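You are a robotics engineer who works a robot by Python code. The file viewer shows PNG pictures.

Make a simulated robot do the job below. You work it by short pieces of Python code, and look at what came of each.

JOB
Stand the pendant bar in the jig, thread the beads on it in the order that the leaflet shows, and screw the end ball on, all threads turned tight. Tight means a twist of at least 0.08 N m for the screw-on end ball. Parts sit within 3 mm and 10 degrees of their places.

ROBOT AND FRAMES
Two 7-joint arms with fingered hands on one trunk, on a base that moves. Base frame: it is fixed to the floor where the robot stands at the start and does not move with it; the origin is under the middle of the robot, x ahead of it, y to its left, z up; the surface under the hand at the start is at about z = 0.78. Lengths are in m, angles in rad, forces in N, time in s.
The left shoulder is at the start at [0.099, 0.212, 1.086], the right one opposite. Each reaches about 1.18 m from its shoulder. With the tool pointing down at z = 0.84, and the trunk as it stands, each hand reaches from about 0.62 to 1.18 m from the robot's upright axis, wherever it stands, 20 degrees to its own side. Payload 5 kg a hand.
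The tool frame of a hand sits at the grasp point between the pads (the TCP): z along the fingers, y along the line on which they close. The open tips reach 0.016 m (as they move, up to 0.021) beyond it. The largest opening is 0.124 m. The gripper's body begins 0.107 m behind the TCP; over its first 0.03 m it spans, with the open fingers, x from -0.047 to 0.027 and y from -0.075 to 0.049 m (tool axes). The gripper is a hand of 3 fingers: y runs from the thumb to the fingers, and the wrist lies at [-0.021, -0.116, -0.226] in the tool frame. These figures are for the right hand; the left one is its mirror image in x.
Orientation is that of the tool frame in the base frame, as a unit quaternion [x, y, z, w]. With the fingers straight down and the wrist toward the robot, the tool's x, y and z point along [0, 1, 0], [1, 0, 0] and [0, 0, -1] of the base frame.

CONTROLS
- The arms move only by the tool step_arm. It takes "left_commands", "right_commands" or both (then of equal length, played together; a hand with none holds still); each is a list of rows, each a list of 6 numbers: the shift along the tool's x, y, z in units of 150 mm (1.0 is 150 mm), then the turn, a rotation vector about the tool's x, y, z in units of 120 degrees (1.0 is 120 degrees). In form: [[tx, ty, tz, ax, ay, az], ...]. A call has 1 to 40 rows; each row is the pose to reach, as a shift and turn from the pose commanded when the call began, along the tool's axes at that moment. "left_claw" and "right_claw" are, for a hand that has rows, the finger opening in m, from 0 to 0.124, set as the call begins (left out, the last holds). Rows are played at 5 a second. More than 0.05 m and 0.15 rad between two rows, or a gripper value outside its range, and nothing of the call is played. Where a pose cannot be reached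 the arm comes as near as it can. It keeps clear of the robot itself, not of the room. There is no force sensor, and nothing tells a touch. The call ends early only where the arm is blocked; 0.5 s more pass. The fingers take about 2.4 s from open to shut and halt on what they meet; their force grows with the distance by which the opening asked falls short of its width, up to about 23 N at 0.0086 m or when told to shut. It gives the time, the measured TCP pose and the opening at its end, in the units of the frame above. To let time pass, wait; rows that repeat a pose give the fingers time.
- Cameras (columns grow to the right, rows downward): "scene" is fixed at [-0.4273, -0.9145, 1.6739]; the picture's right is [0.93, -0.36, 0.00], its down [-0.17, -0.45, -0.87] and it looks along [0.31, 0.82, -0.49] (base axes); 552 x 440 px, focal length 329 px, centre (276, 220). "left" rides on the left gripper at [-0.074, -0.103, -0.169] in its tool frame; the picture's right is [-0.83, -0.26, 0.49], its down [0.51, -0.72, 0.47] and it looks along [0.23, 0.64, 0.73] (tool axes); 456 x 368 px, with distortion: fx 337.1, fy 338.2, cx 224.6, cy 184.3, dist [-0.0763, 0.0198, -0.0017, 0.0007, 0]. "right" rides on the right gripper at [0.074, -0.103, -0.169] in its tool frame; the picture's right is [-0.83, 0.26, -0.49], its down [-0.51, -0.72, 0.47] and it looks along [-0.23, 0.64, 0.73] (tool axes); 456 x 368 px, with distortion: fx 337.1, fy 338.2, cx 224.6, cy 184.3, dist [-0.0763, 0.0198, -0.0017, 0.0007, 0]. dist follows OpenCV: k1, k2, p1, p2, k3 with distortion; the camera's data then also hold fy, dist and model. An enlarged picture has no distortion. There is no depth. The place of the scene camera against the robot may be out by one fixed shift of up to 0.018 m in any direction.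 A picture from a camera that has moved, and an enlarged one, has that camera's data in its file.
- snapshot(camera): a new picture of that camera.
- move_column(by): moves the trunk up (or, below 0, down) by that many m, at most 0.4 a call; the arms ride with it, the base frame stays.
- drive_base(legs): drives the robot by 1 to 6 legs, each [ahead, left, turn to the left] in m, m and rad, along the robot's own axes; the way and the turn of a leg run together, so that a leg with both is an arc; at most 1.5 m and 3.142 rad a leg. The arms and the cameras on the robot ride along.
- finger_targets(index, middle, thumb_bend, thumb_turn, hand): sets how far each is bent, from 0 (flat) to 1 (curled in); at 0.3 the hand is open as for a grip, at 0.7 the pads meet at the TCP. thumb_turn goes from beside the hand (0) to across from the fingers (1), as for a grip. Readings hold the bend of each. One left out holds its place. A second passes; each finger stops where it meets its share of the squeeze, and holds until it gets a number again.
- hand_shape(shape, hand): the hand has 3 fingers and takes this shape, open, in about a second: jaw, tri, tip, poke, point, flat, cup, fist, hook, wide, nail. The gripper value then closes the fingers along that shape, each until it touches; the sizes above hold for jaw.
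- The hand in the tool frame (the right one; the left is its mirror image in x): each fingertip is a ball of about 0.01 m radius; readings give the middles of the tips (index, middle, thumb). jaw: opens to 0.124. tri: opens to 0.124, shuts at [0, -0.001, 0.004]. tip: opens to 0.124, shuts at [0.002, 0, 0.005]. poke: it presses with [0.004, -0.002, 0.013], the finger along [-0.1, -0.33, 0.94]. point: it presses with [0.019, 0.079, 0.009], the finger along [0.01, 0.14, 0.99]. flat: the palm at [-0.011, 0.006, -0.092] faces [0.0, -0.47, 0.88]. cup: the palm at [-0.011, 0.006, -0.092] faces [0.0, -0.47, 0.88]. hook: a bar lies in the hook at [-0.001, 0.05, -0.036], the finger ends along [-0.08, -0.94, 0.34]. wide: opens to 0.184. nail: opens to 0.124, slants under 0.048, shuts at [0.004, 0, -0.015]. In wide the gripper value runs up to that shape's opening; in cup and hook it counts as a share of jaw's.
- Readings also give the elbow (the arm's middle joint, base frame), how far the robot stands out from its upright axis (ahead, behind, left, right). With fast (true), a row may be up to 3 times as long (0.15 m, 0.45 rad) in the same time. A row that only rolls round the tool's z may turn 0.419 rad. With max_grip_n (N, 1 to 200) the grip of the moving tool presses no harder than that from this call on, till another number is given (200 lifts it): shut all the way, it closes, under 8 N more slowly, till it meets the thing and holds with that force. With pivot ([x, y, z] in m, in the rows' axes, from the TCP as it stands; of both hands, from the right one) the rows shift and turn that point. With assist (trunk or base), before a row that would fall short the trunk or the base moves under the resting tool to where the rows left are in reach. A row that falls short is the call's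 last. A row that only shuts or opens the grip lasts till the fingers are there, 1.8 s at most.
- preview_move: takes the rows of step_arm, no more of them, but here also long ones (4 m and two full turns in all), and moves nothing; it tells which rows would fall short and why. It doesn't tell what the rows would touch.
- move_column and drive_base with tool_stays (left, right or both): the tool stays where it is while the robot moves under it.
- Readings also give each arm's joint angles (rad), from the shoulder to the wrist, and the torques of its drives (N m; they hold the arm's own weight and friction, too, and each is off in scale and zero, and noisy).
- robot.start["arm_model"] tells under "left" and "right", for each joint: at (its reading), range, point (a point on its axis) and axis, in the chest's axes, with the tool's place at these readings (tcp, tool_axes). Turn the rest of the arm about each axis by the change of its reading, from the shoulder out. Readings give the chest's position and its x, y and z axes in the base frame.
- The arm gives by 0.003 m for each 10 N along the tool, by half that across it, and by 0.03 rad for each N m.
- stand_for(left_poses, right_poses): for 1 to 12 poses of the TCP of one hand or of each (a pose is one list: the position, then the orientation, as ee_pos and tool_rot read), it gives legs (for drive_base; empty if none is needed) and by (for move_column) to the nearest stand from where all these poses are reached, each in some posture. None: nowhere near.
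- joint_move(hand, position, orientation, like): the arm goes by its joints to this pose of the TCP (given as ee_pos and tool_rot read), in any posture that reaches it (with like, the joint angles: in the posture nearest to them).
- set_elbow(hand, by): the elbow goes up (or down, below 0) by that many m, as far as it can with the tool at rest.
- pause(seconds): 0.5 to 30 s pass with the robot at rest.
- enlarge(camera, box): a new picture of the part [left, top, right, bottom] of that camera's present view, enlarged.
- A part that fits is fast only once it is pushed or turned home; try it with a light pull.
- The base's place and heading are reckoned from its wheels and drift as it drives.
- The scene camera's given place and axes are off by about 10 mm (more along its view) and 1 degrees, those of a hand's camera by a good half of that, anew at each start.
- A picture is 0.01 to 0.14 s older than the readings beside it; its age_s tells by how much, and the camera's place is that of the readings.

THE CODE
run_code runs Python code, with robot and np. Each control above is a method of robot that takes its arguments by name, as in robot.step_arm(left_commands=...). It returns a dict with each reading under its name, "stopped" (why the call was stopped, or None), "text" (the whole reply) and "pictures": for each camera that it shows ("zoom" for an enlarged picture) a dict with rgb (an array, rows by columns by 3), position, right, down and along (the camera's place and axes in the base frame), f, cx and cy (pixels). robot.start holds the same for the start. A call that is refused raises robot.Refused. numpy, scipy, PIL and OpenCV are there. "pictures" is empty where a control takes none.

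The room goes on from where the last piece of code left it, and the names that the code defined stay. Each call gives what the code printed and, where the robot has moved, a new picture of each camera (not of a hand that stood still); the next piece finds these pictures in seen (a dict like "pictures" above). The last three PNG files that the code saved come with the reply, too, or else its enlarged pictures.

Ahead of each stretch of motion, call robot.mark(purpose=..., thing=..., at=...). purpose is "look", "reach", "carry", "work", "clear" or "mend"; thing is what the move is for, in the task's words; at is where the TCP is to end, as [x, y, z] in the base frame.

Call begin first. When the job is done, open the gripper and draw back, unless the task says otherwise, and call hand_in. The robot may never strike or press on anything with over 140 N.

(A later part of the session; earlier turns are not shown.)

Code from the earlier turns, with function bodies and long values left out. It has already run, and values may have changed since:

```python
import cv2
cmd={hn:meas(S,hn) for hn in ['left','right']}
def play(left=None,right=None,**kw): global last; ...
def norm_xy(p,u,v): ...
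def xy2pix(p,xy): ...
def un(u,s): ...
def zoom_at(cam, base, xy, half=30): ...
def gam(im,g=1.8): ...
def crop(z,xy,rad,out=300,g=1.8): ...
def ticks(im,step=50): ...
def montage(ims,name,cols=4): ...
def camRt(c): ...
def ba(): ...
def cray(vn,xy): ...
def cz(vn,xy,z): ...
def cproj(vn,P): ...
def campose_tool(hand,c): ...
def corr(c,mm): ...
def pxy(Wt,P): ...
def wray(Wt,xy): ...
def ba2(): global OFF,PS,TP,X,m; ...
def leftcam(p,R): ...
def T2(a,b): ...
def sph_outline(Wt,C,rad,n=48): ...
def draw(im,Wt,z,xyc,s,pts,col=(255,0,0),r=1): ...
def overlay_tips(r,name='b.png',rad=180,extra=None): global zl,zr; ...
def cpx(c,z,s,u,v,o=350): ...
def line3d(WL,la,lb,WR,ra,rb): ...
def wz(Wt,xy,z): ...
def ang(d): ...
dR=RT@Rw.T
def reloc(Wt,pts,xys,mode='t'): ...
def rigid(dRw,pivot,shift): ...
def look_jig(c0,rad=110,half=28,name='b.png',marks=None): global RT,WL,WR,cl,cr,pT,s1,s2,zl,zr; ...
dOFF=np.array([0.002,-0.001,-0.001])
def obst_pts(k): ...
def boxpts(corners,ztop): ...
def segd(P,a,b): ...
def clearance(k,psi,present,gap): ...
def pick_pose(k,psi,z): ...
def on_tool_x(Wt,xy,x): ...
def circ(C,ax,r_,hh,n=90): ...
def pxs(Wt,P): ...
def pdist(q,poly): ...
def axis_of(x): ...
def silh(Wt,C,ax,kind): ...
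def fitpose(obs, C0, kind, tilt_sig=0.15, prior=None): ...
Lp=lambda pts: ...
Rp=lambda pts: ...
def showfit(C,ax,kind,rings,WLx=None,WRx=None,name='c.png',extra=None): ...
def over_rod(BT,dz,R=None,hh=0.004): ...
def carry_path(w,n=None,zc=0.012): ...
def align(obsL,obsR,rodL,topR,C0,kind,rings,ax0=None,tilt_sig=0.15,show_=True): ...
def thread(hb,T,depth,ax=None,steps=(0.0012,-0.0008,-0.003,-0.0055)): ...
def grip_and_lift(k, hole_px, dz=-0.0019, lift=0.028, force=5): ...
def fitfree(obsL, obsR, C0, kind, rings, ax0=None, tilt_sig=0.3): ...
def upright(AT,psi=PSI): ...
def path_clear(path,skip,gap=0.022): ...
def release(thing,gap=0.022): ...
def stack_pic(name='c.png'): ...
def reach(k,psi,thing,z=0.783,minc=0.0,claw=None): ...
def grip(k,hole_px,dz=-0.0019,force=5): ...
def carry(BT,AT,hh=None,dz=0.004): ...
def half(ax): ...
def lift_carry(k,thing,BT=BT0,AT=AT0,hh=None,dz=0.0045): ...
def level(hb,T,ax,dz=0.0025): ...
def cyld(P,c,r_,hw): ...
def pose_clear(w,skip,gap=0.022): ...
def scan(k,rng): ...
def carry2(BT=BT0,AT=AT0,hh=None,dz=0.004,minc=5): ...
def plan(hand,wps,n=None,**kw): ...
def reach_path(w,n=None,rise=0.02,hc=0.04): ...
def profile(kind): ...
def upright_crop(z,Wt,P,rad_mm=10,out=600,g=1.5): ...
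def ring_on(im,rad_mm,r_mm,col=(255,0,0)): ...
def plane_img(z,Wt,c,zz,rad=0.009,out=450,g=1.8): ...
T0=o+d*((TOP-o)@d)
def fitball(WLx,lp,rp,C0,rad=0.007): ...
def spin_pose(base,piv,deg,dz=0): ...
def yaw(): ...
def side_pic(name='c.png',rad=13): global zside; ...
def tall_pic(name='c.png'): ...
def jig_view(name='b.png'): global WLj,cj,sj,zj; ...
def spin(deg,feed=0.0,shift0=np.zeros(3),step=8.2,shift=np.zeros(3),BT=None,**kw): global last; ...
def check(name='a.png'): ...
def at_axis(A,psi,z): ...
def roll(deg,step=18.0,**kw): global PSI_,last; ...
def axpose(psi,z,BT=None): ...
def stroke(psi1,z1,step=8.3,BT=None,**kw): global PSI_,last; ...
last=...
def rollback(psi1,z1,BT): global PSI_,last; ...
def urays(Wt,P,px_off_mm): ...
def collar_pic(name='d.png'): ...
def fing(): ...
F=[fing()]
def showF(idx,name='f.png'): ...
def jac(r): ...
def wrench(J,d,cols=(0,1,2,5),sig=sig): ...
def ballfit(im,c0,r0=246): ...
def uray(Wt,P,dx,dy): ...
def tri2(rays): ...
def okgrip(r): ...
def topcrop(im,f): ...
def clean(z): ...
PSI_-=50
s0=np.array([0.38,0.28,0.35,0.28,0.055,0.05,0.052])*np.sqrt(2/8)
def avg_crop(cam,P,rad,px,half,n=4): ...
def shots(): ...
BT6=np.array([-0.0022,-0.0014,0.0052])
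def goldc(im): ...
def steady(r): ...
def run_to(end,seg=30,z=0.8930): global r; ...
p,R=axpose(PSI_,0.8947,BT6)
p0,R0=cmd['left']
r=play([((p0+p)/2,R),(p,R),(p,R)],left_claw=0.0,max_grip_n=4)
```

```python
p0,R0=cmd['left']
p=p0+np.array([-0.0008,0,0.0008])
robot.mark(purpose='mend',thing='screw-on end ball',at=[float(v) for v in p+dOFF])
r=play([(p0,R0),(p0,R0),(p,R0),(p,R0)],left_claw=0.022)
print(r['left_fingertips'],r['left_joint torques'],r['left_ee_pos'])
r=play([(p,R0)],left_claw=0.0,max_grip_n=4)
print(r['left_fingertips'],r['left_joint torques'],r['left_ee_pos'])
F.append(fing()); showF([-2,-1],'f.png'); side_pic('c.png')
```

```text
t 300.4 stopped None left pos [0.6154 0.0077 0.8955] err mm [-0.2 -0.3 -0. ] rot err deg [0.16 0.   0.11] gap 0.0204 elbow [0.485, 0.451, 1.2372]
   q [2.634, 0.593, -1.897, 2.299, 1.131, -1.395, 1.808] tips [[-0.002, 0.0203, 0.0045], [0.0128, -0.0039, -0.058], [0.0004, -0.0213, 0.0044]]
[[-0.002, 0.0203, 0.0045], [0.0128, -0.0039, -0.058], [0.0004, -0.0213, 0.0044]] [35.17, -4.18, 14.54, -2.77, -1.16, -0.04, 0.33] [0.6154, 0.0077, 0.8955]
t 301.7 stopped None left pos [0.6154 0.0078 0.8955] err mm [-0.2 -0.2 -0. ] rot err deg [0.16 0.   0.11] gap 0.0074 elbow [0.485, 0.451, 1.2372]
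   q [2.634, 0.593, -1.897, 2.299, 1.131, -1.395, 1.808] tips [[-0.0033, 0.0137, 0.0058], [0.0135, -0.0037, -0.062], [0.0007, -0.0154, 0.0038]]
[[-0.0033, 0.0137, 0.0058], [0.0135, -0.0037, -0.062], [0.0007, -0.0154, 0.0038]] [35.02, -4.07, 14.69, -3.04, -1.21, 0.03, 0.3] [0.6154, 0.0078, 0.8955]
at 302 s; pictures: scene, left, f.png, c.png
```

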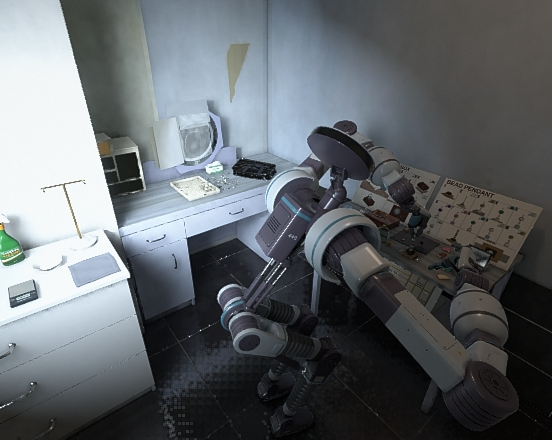

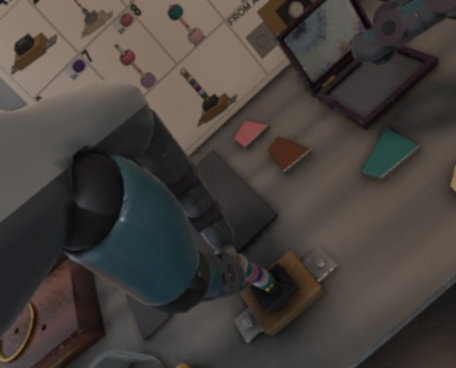

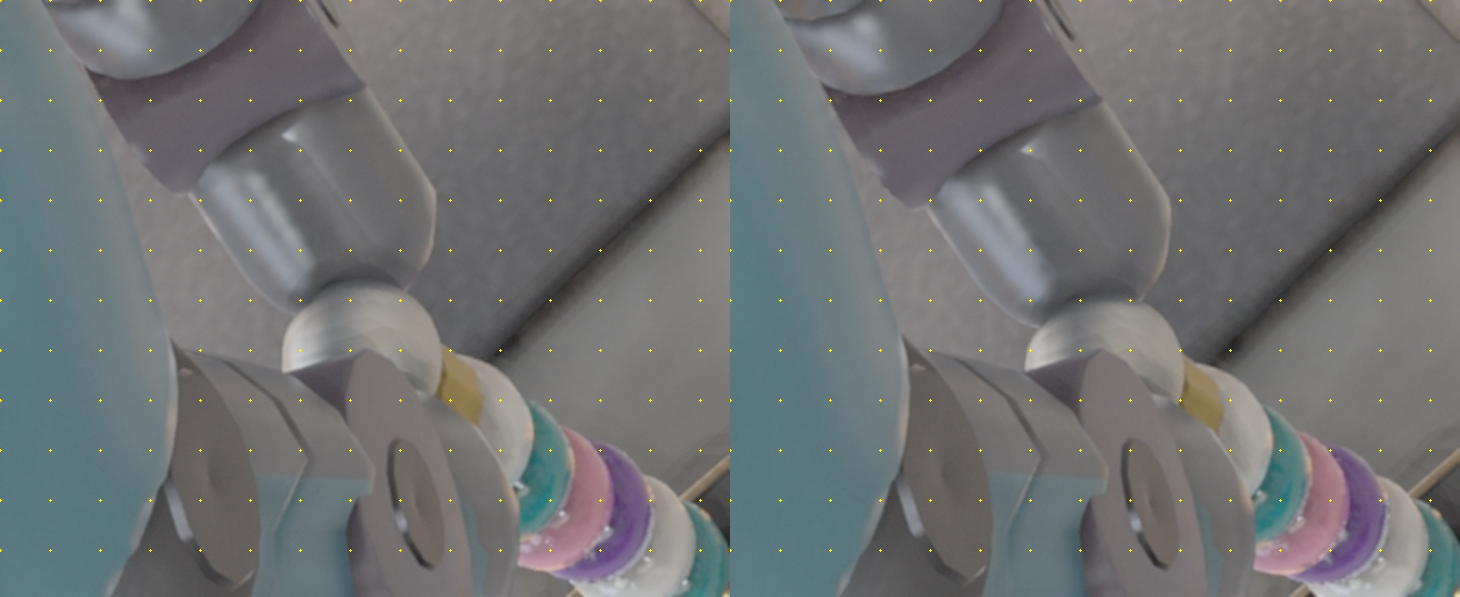

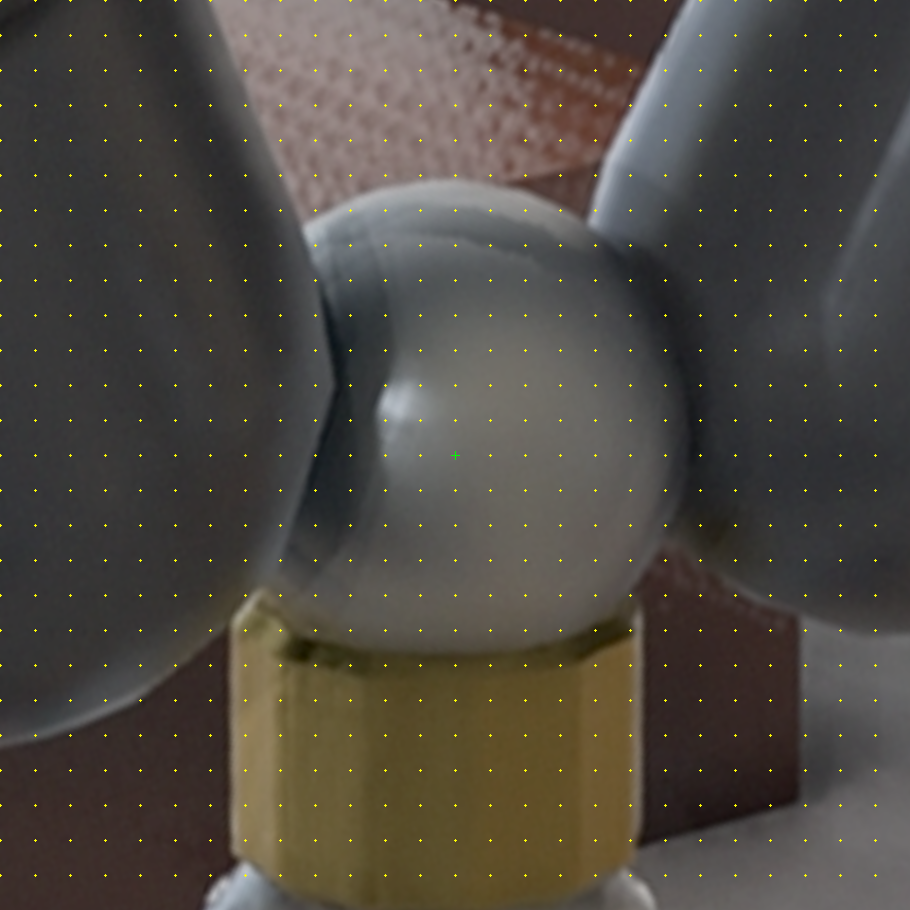

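```python
p0,R0=cmd['left']
p=p0+np.array([0,0,-0.0006])
robot.mark(purpose='work',thing='screw-on end ball',at=[float(v) for v in p+dOFF])
r=play([(p,R0),(p,R0)],max_grip_n=13)
print(r['left_fingertips'],r['left_joint torques'],r['left_ee_pos'])
F.append(fing()); showF([-2,-1],'f.png'); side_pic('c.png')
# do snapshots give fresh torque samples?
q=[robot.snapshot(camera='left') for _ in range(3)]
print([x.get('left_joint torques') for x in q]); print(q[0].keys())
```

```text
t 302.6 stopped None left pos [0.6156 0.0078 0.8952] err mm [-0.  -0.2  0.3] rot err deg [ 0.16 -0.16  0.11] gap 0.0073 elbow [0.4838, 0.4513, 1.2377]
   q [2.632, 0.593, -1.897, 2.299, 1.129, -1.396, 1.81] tips [[-0.0041, 0.0132, 0.0059], [0.0136, -0.0031, -0.0703], [0.0001, -0.0136, 0.0038]]
[[-0.0041, 0.0132, 0.0059], [0.0136, -0.0031, -0.0703], [0.0001, -0.0136, 0.0038]] [33.89, -4.72, 13.96, -2.2, -0.85, 0.17, 0.2] [0.6156, 0.0078, 0.8952]
[None, None, None]
dict_keys(['stopped', 'text', 'taken', 'pictures'])
at 303 s; pictures: scene, f.png, c.png
```

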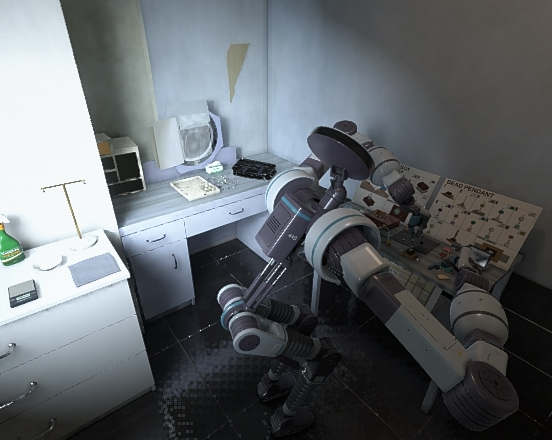

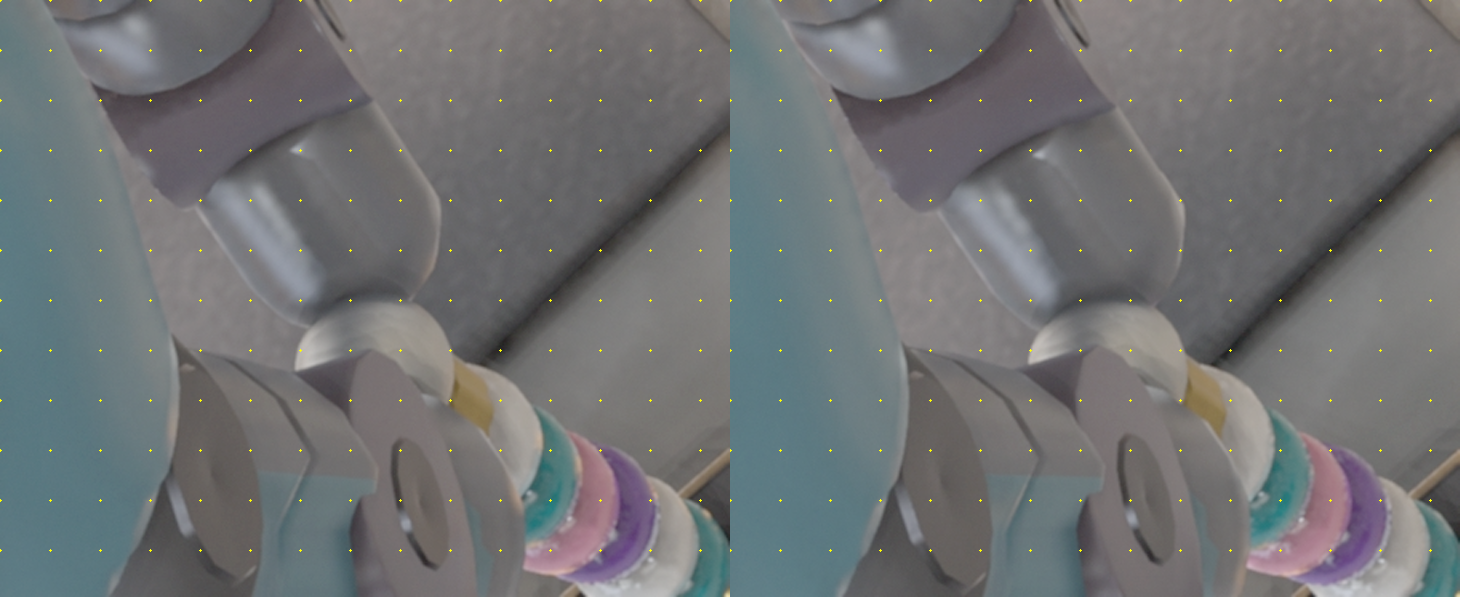

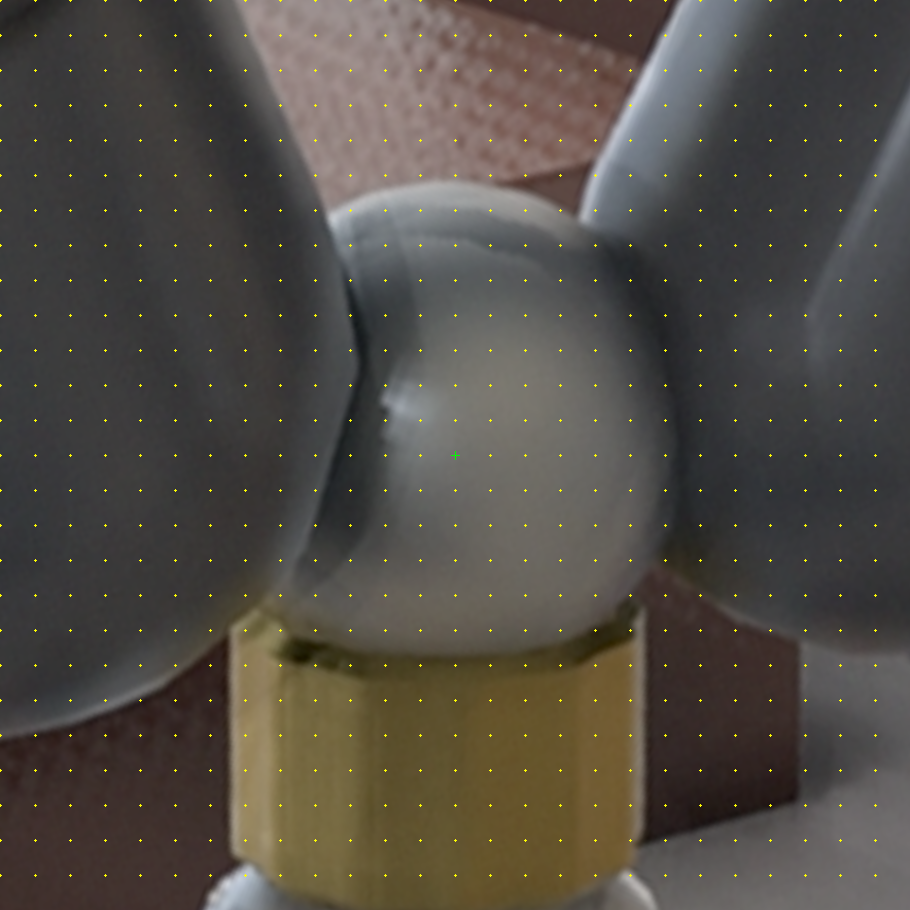

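```python
def samp(n):
    T=[];
    for _ in range(n):
        x=robot.pause(seconds=0.5); T.append(x['left_joint torques'])
    print('  mean',np.round(np.mean(T,0),3),'tips',x['left_fingertips'],x['left_ee_pos'])
    return np.array(T),x
TA,ra=samp(5)
BT7=np.array([-0.0022,-0.0003,0.0058])
robot.mark(purpose='work',thing='screw-on end ball',at=[float(v) for v in cmd['left'][0]+dOFF])
r=spin(-10,BT=BT7,step=6); PSI_-=10
F.append(fing()); showF([-2,-1],'f.png'); side_pic('c.png')
TB,rb=samp(5)
J,_=jac(rb); print(wrench(J,TB.mean(0)-TA.mean(0),sig=s0*np.sqrt(2/5)))
```

```text
mean [33.32  -3.332 13.76  -1.774 -0.874  0.186  0.208] tips [[-0.0041, 0.0132, 0.0059], [0.013, -0.0028, -0.0705], [-0.0006, -0.0146, 0.0028]] [0.6155, 0.0078, 0.8952]
t 306.2 stopped None left pos [0.6169 0.0081 0.8944] err mm [ 0.9  0.1 -0.5] rot err deg [ 0.3  -0.35 -0.03] gap 0.0072 elbow [0.4737, 0.4702, 1.2304]
   q [2.635, 0.642, -1.906, 2.309, 1.101, -1.281, 1.635] tips [[-0.0041, 0.0132, 0.0059], [0.013, -0.0028, -0.0705], [-0.0026, -0.014, 0.0035]]
   torques [32.77, -3.93, 13.34, -1.41, -0.74, 0.37, 0.24] yaw -8.0
  mean [32.736 -4.264 13.566 -1.886 -0.792  0.32   0.22 ] tips [[-0.0041, 0.0132, 0.0059], [0.013, -0.0028, -0.0705], [-0.0026, -0.014, 0.0035]] [0.617, 0.008, 0.8944]
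(array([ 0.2425, -0.7794, -1.3375,  0.0019]), array([0.1204, 0.0794, 0.1941, 0.0176]), array([ 0.5027, -6.3173,  1.5605, -2.4   ,  0.7316, -1.7504, -0.7052]))
at 309 s; pictures: scene, left, f.png, c.png
```

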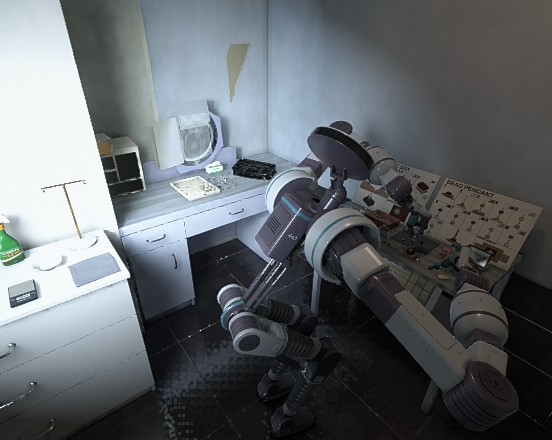

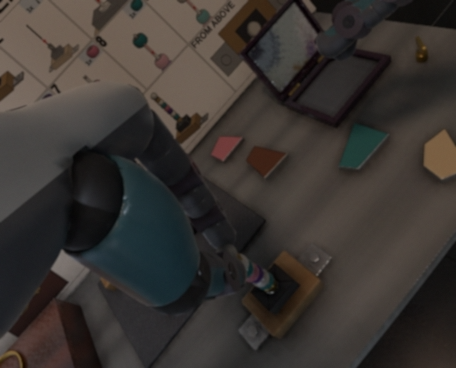

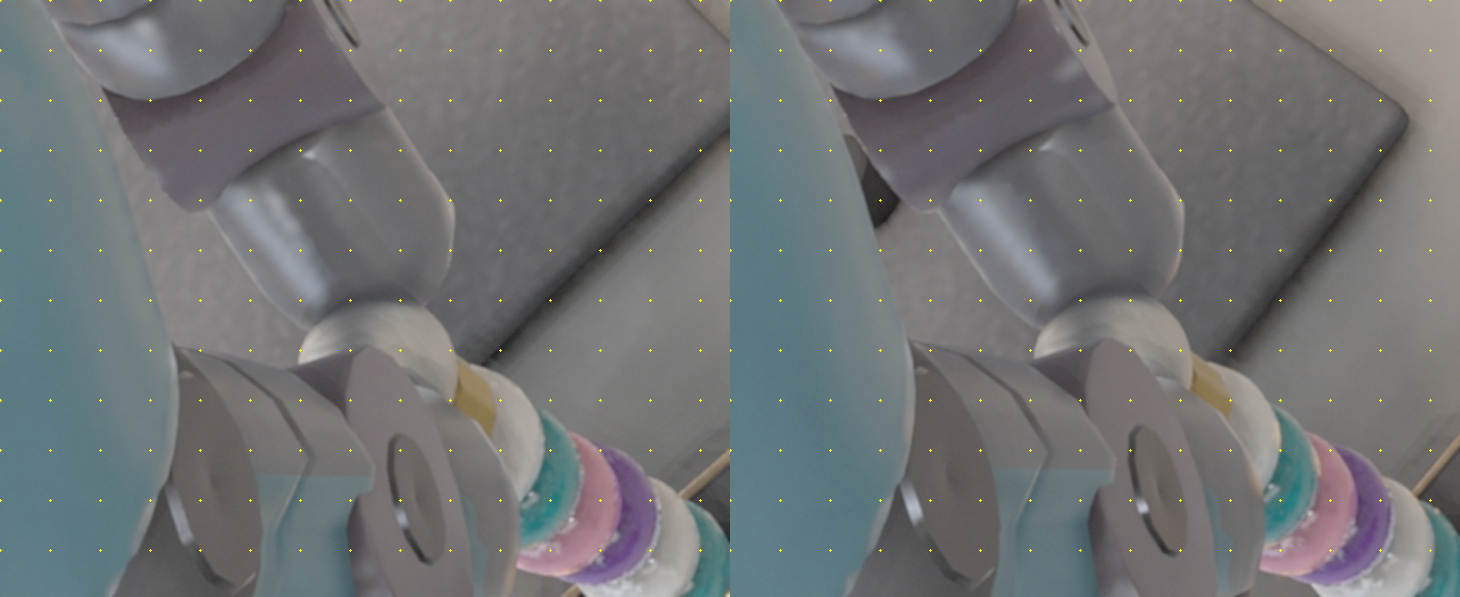

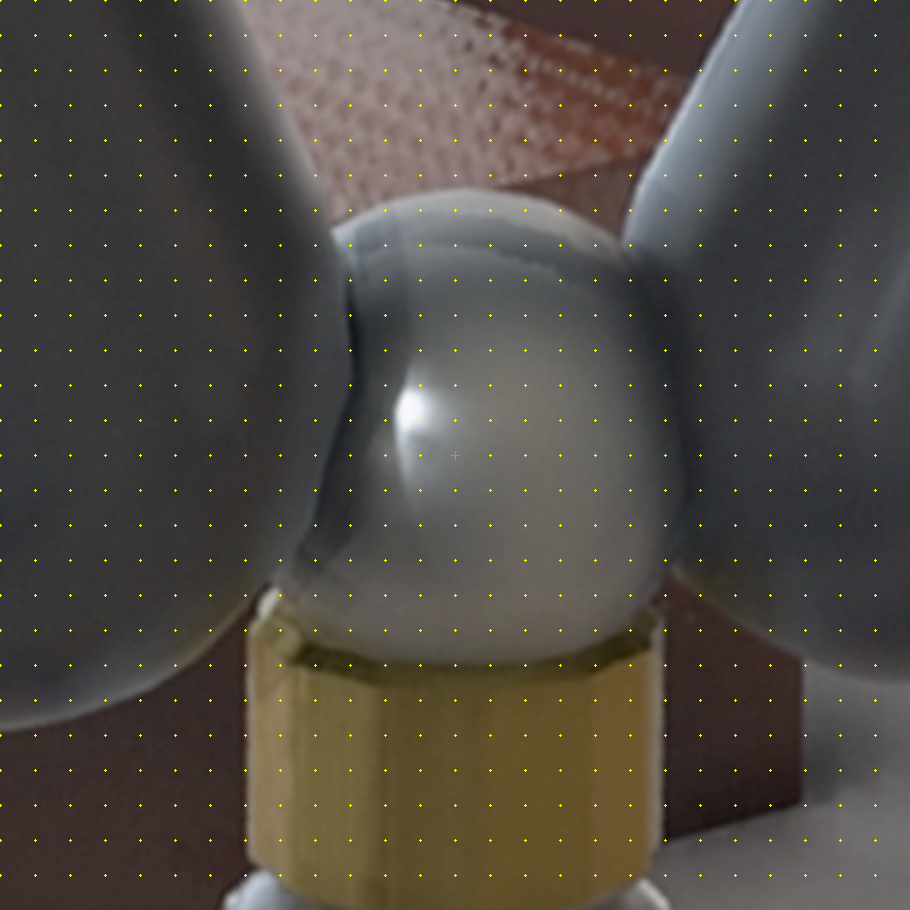

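```python
np.set_printoptions(suppress=True,precision=4,linewidth=150)
print(J)
print(TA); print(TB)
print({k:v for k,v in rb.items() if k not in('text','pictures') and k.startswith('left')})
print(rb['text'][:1500])
```

```text
[[ 0.1859  0.      0.5155  0.     -1.      0.    ]
 [ 0.1876  0.3934  0.0846 -0.4113  0.      0.9115]
 [ 0.0439 -0.3051  0.4595 -0.7289 -0.6004 -0.3289]
 [-0.5281 -0.0636 -0.1352  0.2096  0.2616 -0.9421]
 [-0.2104  0.0322 -0.1083  0.0085  0.963   0.2693]
 [-0.0635 -0.2458  0.01   -0.7769  0.1759 -0.6045]
 [ 0.0118 -0.0485  0.0139 -0.6004  0.0817  0.7955]]
[[32.9  -3.56 13.98 -1.68 -0.86  0.13  0.23]
 [33.26 -3.32 13.88 -2.21 -0.87  0.18  0.17]
 [33.66 -3.06 13.06 -1.21 -0.85  0.19  0.27]
 [33.78 -3.32 13.99 -1.92 -0.94  0.27  0.16]
 [33.   -3.4  13.89 -1.85 -0.85  0.16  0.21]]
[[32.27 -3.93 12.88 -2.09 -0.72  0.38  0.28]
 [33.13 -3.92 14.12 -2.   -0.8   0.3   0.31]
 [33.13 -4.36 13.57 -1.83 -0.78  0.32  0.1 ]
 [32.62 -4.57 13.69 -1.71 -0.79  0.39  0.18]
 [32.53 -4.54 13.57 -1.8  -0.87  0.21  0.23]]
{'left_ee_pos': [0.617, 0.008, 0.8944], 'left_tool_rot': [0.755, 0.656, 0.003, 0.001], 'left_finger_gap': 0.0072, 'left_shape': 'tip', 'left_bend': [0.66, 1.0, 0.67, 1.0], 'left_fingertips': [[-0.0041, 0.0132, 0.0059], [0.013, -0.0028, -0.0705], [-0.0026, -0.014, 0.0035]], 'left_joint angles': [2.634, 0.644, -1.904, 2.309, 1.101, -1.279, 1.635], 'left_joint torques': [32.53, -4.54, 13.57, -1.8, -0.87, 0.21, 0.23], 'left_elbow': [0.4735, 0.4699, 1.2314]}
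clock: 308.8
left_ee_pos: [0.617, 0.008, 0.8944]
left_tool_rot: [0.755, 0.656, 0.003, 0.001]
left_finger_gap: 0.0072
left_shape: tip
left_bend: [0.66, 1.0, 0.67, 1.0]
left_fingertips: [[-0.0041, 0.0132, 0.0059], [0.013, -0.0028, -0.0705], [-0.0026, -0.014, 0.0035]]
left_joint angles: [2.634, 0.644, -1.904, 2.309, 1.101, -1.279, 1.635]
left_joint torques: [32.53, -4.54, 13.57, -1.8, -0.87, 0.21, 0.23]
left_elbow: [0.4735, 0.4699, 1.2314]
right_ee_pos: [0.6269, -0.1534, 0.8801]
right_tool_rot: [0.501, 0.721, 0.426, -0.218]
right_finger_gap: 0.1237
right_shape: jaw
right_bend: [0.3, 0.3, 0.3, 0.97]
right_fingertips: [[0.0091, 0.0708, 0.0043], [-0.0157, 0.0715, 0.0053], [-0.0004, -0.0713, 0.0024]]
right_joint angles: [0.984, 1.306, -0.571, 2.271, -1.674, 0.201, -2.517]
right_joint torques: [19.1, 19.79, 13.57, 5.65, -0.32, -1.35, -0.22]
right_elbow: [0.1765, -0.6722, 0.9471]
trunk travel left (down, up): [-0.267, 0.297]
robot x, y, heading: [-0.002, 0.0005, 0.002]
stands out: [0.72, 0.299, 0.558, 0.759]
chest position: [0.0843, -0.0001, 1.0877]
chest axes: [[0.8025, 0.0, -0.5966], [0.0, 1.0, 0.0], [0.5966, 0.0, 0.8025]]
at 309 s; pictures: none, as the robot has not moved
```

```python
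robot.mark(purpose='work',thing='screw-on end ball',at=[float(v) for v in cmd['left'][0]+dOFF])
r=spin(-10,BT=np.array([-0.003,0.004,0.0058]),step=6); PSI_-=10
F.append(fing()); side_pic('c.png')
TC,rc=samp(6)
F.append(fing()); showF([-4,-3,-2,-1],'f.png')
```

```text
t 309.9 stopped None left pos [0.6173 0.0081 0.8962] err mm [ 0.6 -0.4  1.3] rot err deg [0.   0.   0.27] gap 0.0072 elbow [0.4618, 0.4892, 1.227]
   q [2.62, 0.691, -1.911, 2.304, 1.1, -1.159, 1.45] tips [[-0.0039, 0.0135, 0.005], [0.013, -0.0028, -0.0705], [-0.0032, -0.0151, 0.0039]]
   torques [33.45, -5.68, 13.86, -1.96, -0.91, 0.48, 0.26] yaw -18.0
  mean [33.518 -4.785 14.59  -2.308 -1.075  0.42   0.222] tips [[-0.0029, 0.0146, 0.0045], [0.013, -0.0028, -0.0705], [-0.0019, -0.0143, 0.0047]] [0.6171, 0.0077, 0.8961]
at 313 s; pictures: scene, left, c.png, f.png
```

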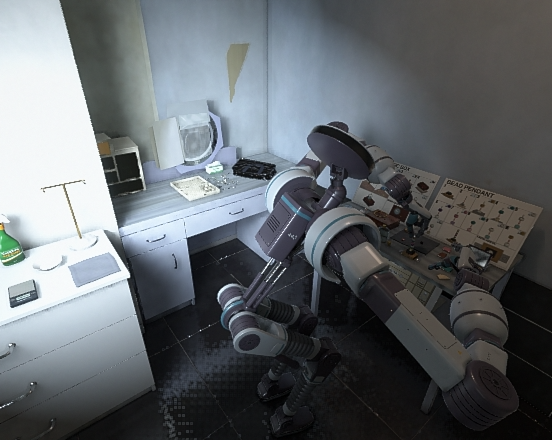

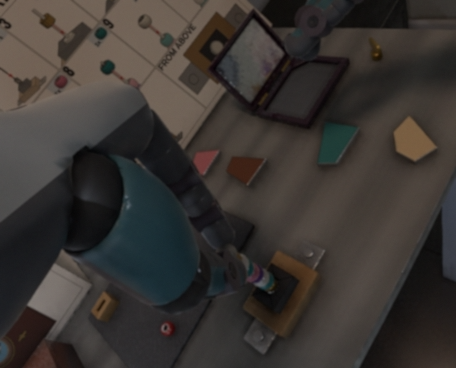

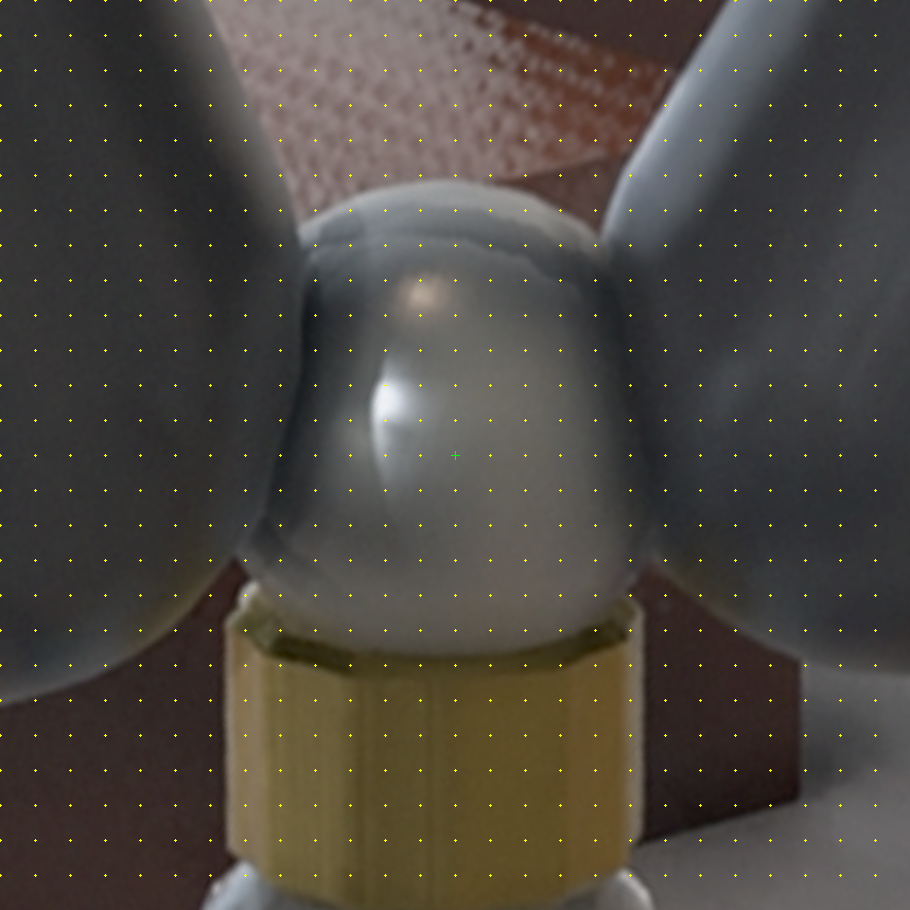

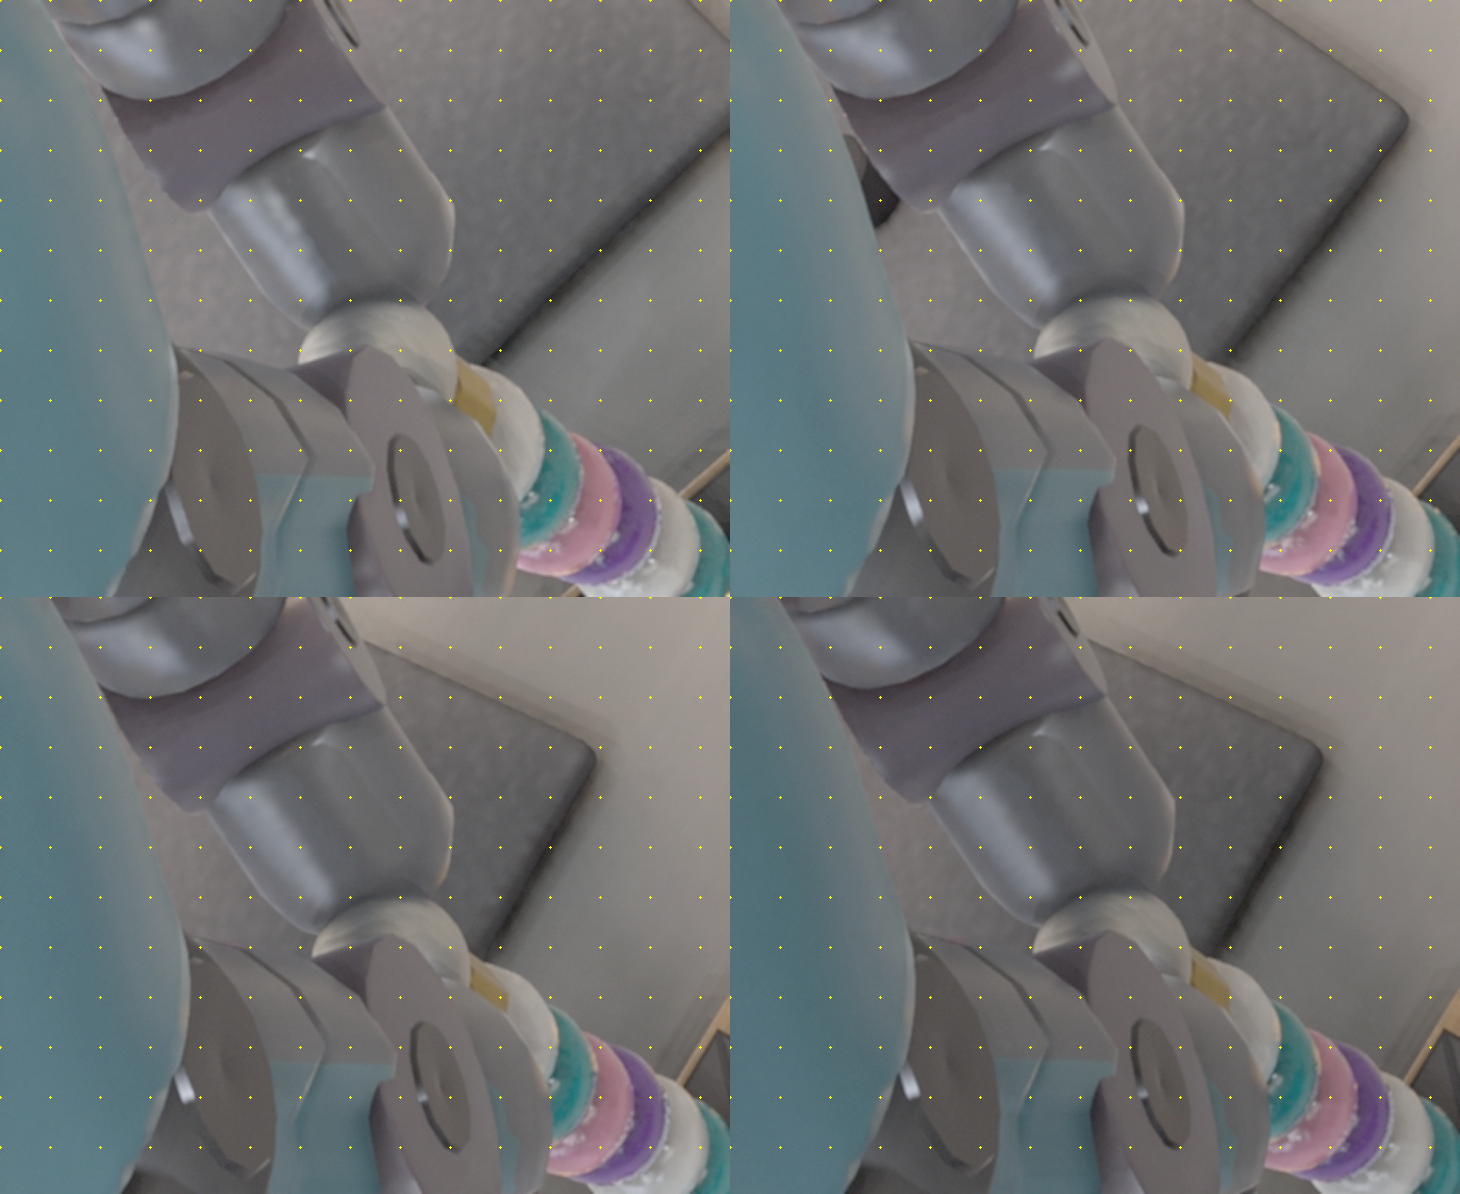

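```python
robot.mark(purpose='work',thing='screw-on end ball',at=[float(v) for v in cmd['left'][0]+dOFF])
r=spin(-10,BT=np.array([-0.003,0.003,0.0058]),feed=0.0004,step=6); PSI_-=10
F.append(fing()); side_pic('c.png')
TD,rd=samp(4)
F.append(fing()); showF([-6,-3,-2,-1],'f.png')
```

```text
t 314.3 stopped None left pos [0.6172 0.0083 0.8932] err mm [-0.1 -0.5 -1.3] rot err deg [0.1  0.06 0.01] gap 0.0099 elbow [0.4481, 0.5099, 1.2182]
   q [2.606, 0.737, -1.908, 2.29, 1.131, -1.04, 1.234] tips [[-0.0029, 0.0129, 0.0051], [0.013, -0.0028, -0.0705], [-0.0013, -0.0145, 0.0027]]
   torques [32.8, -4.68, 14.48, -2.43, -0.89, 0.46, 0.17] yaw -28.0
  mean [32.487 -4.627 13.682 -1.978 -0.778  0.478  0.13 ] tips [[-0.0029, 0.0129, 0.0051], [0.013, -0.0028, -0.0705], [-0.0006, -0.0151, 0.0042]] [0.6171, 0.0084, 0.8934]
at 316 s; pictures: scene, left, c.png, f.png
```

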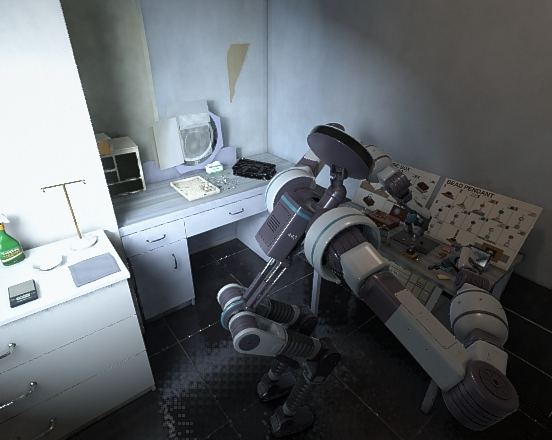

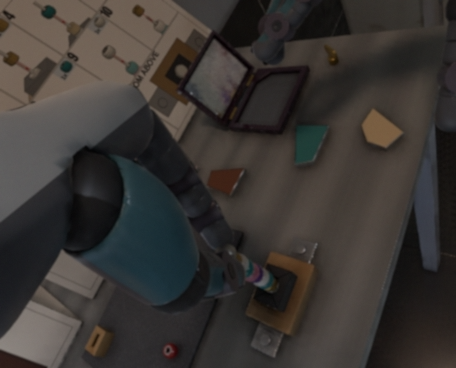

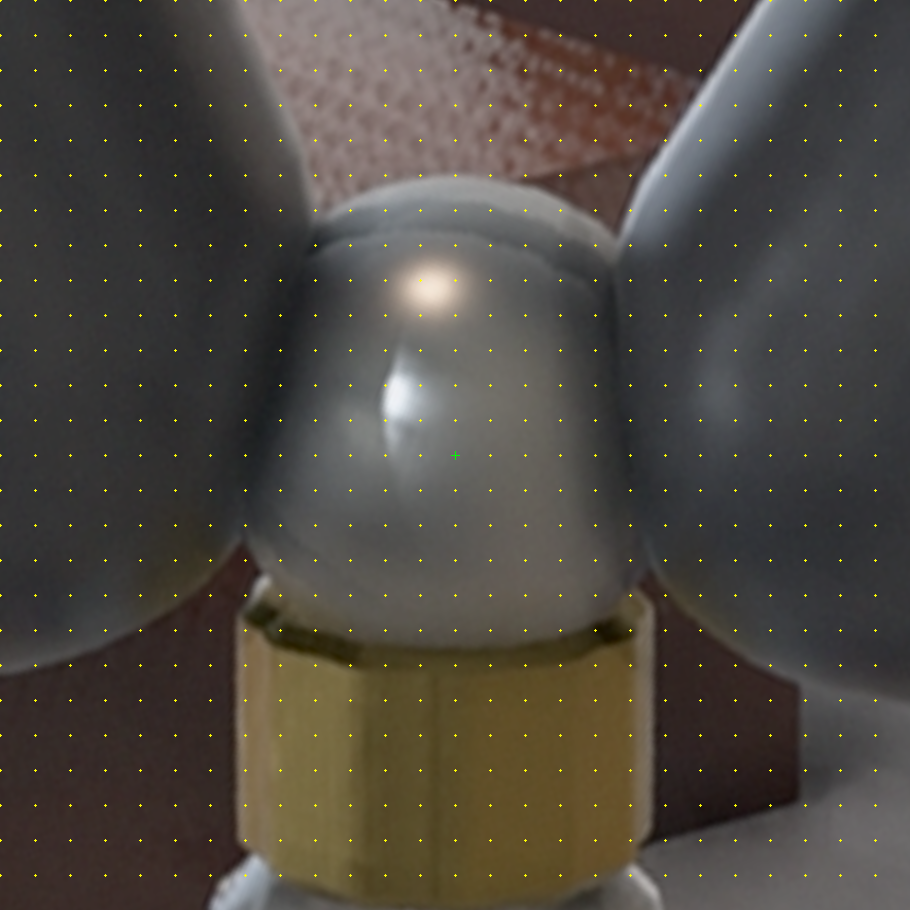

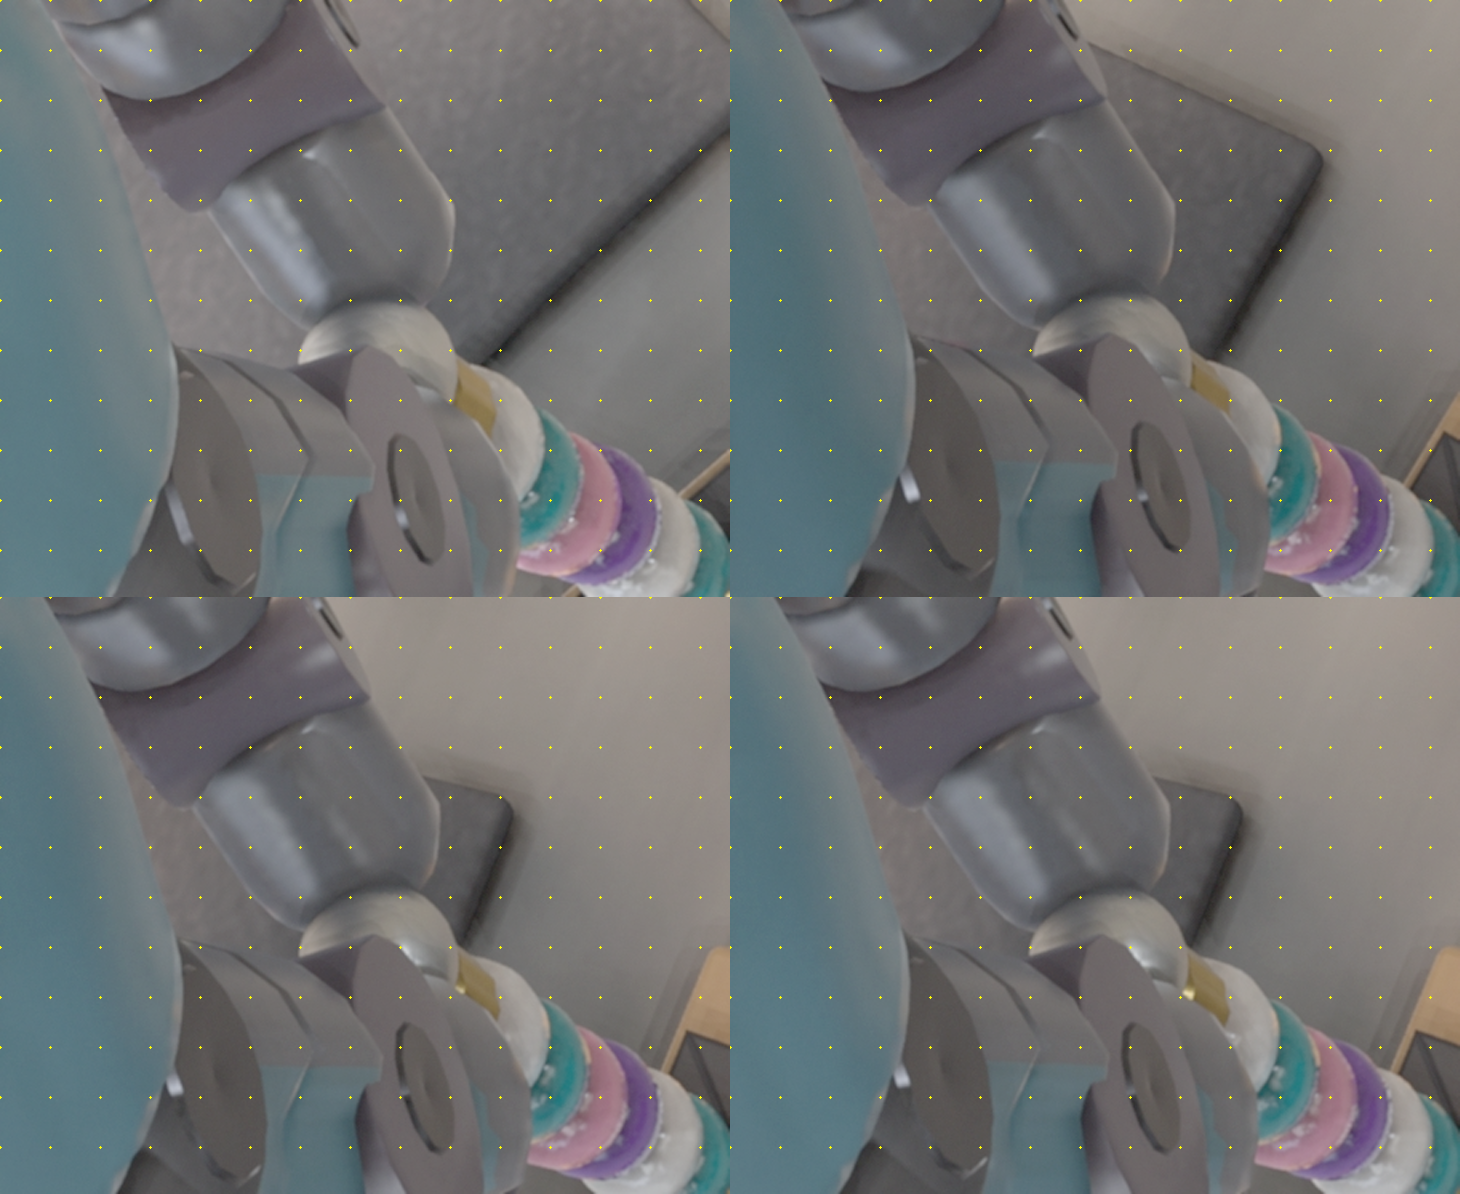

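```python
print(len(F),F[-1].shape)
def prep(im):
    g=cv2.cvtColor(cv2.resize(gam(im,1.9),None,fx=1.6,fy=1.6,interpolation=cv2.INTER_CUBIC),cv2.COLOR_RGB2GRAY).astype(np.float32)
    g=cv2.GaussianBlur(g,(0,0),1.5)
    return np.hypot(cv2.Sobel(g,cv2.CV_32F,1,0),cv2.Sobel(g,cv2.CV_32F,0,1))
ref=prep(F[-6])
def track(im,box,s=45):
    g=prep(im); x0,y0,x1,y1=box; t=ref[y0:y1,x0:x1]
    X0,Y0=max(0,x0-s),max(0,y0-s)
    m=cv2.matchTemplate(g[Y0:y1+s,X0:x1+s],t,cv2.TM_CCOEFF_NORMED); _,v,_,l=cv2.minMaxLoc(m)
    return np.array([l[0]+X0-x0,l[1]+Y0-y0]),v
L_=np.array([0.85,-0.52]);A_=np.array([0.52,0.85])
def drag(im):
    t,vt=track(im,(270,400,470,560)); i,vi=track(im,(190,70,390,215))
    return t@L_,i@L_,(t-i)@L_,t@A_,i@A_,vt,vi
for k,im in enumerate(F):
    print(k,np.round(drag(im),2))
```

```text
41 (373, 456, 3)
0 [ -9.03  -8.97  -0.06  16.67 -10.16   0.9    0.66]
1 [ 0.09 -8.31  8.4   9.4  -7.42  0.83  0.73]
2 [-0.24 -6.94  6.7   8.03 -7.75  0.84  0.71]
3 [-10.38 -11.91   1.53 -25.04  13.74   0.6    0.51]
4 [ 50.6   12.54  38.06 -21.61  52.06   0.15   0.38]
5 [-29.46 -20.48  -8.98 -32.04 -42.9    0.1    0.31]
6 [ -3.91  -9.54   5.63 -22.25  -3.5    0.86   0.7 ]
7 [ -3.91  -9.54   5.63 -22.25  -3.5    0.86   0.69]
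8 [-12.25 -10.11  -2.14  33.39   3.16   0.86   0.92]
9 [  8.1  -10.66  18.76 -47.61 -32.22   0.54   0.21]
10 [ -5.77  -6.65   0.88  15.16 -21.59   0.75   0.55]
11 [ -4.16  -7.31   3.15   6.8  -24.33   0.81   0.57]
12 [ -5.01  -7.31   2.3    6.28 -24.33   0.81   0.57]
13 [  5.86  -3.96   9.82  -5.76 -16.44   0.73   0.57]
14 [  3.64  -8.07  11.71  -5.95 -15.45   0.75   0.58]
15 [ -4.14  -9.78   5.64 -35.24   4.53   0.61   0.46]
16 [-11.92  -7.32  -4.6   34.76  -3.31   0.68   0.6 ]
17 [-10.59 -10.87   0.28  19.22  12.04   0.76   0.59]
18 [  1.22 -10.02  11.24  17.1   12.56   0.71   0.65]
19 [  2.59 -10.87  13.46  16.77  12.04   0.68   0.64]
20 [ -0.15 -10.02   9.87  17.43  12.56   0.71   0.64]
21 [-3.74 -8.65  4.91 17.57 12.23  0.71  0.65]
22 [-4.59 -7.28  2.69 17.05 11.9   0.78  0.63]
23 [-9.03 -7.28 -1.75 16.67 11.9   0.79  0.63]
24 [-6.01 -5.63 -0.38 23.19 18.75  0.71  0.64]
25 [-3.74 -2.56 -1.18 17.57 19.46  0.77  0.61]
26 [ 8.92 -4.59 13.51 15.97 17.05  0.75  0.66]
27 [-3.88 -6.29  2.41 13.98 16.01  0.87  0.65]
28 [ 5.33 -6.29 11.62 16.11 16.01  0.76  0.58]
29 [-7.95 -3.98 -3.97 30.18 25.6   0.84  0.64]
30 [ 6.93 -5.87 12.8  28.77 26.78  0.72  0.71]
31 [  1.    -6.5    7.5  -16.91 -39.02   0.84   0.23]
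32 [ 47.24  14.42  32.82  -8.48 -27.39   0.13   0.21]
33 [ -1.56  -6.6    5.04   2.55 -27.4    0.93   0.88]
34 [ 1.51 -6.75  8.26  3.26 -9.97  0.91  0.93]
35 [0. 0. 0. 0. 0. 1. 1.]
36 [14.03  0.52 13.51 -1.93 -0.85  0.84  0.79]
37 [25.27 -2.22 27.49  2.61 -0.19  0.76  0.75]
38 [ 18.33  -3.82  22.15  -5.14 -12.85   0.81   0.74]
39 [ 10.44  -8.26  18.7   -1.79 -13.23   0.82   0.69]
40 [  7.56  -8.26  15.82  -4.72 -13.23   0.76   0.68]
at 316 s; pictures: none, as the robot has not moved
```

```python
TE,re_=samp(14)
print(TD[:,6],TE[:,6])
F.append(fing()); print(np.round(drag(F[-1]),1)); showF([-2,-1],'f.png'); side_pic('c.png')
```

```text
mean [32.178 -4.926 14.26  -1.974 -0.824  0.476  0.141] tips [[-0.0035, 0.0146, 0.0051], [0.013, -0.0028, -0.0705], [0.0003, -0.0135, 0.0032]] [0.6176, 0.0082, 0.8934]
[0.2  0.06 0.14 0.12] [0.21 0.16 0.15 0.12 0.11 0.05 0.1  0.04 0.14 0.08 0.24 0.13 0.19 0.26]
[  4.4  -1.6   6.   -9.  -12.7   0.8   0.7]
at 323 s; pictures: scene, f.png, c.png
```

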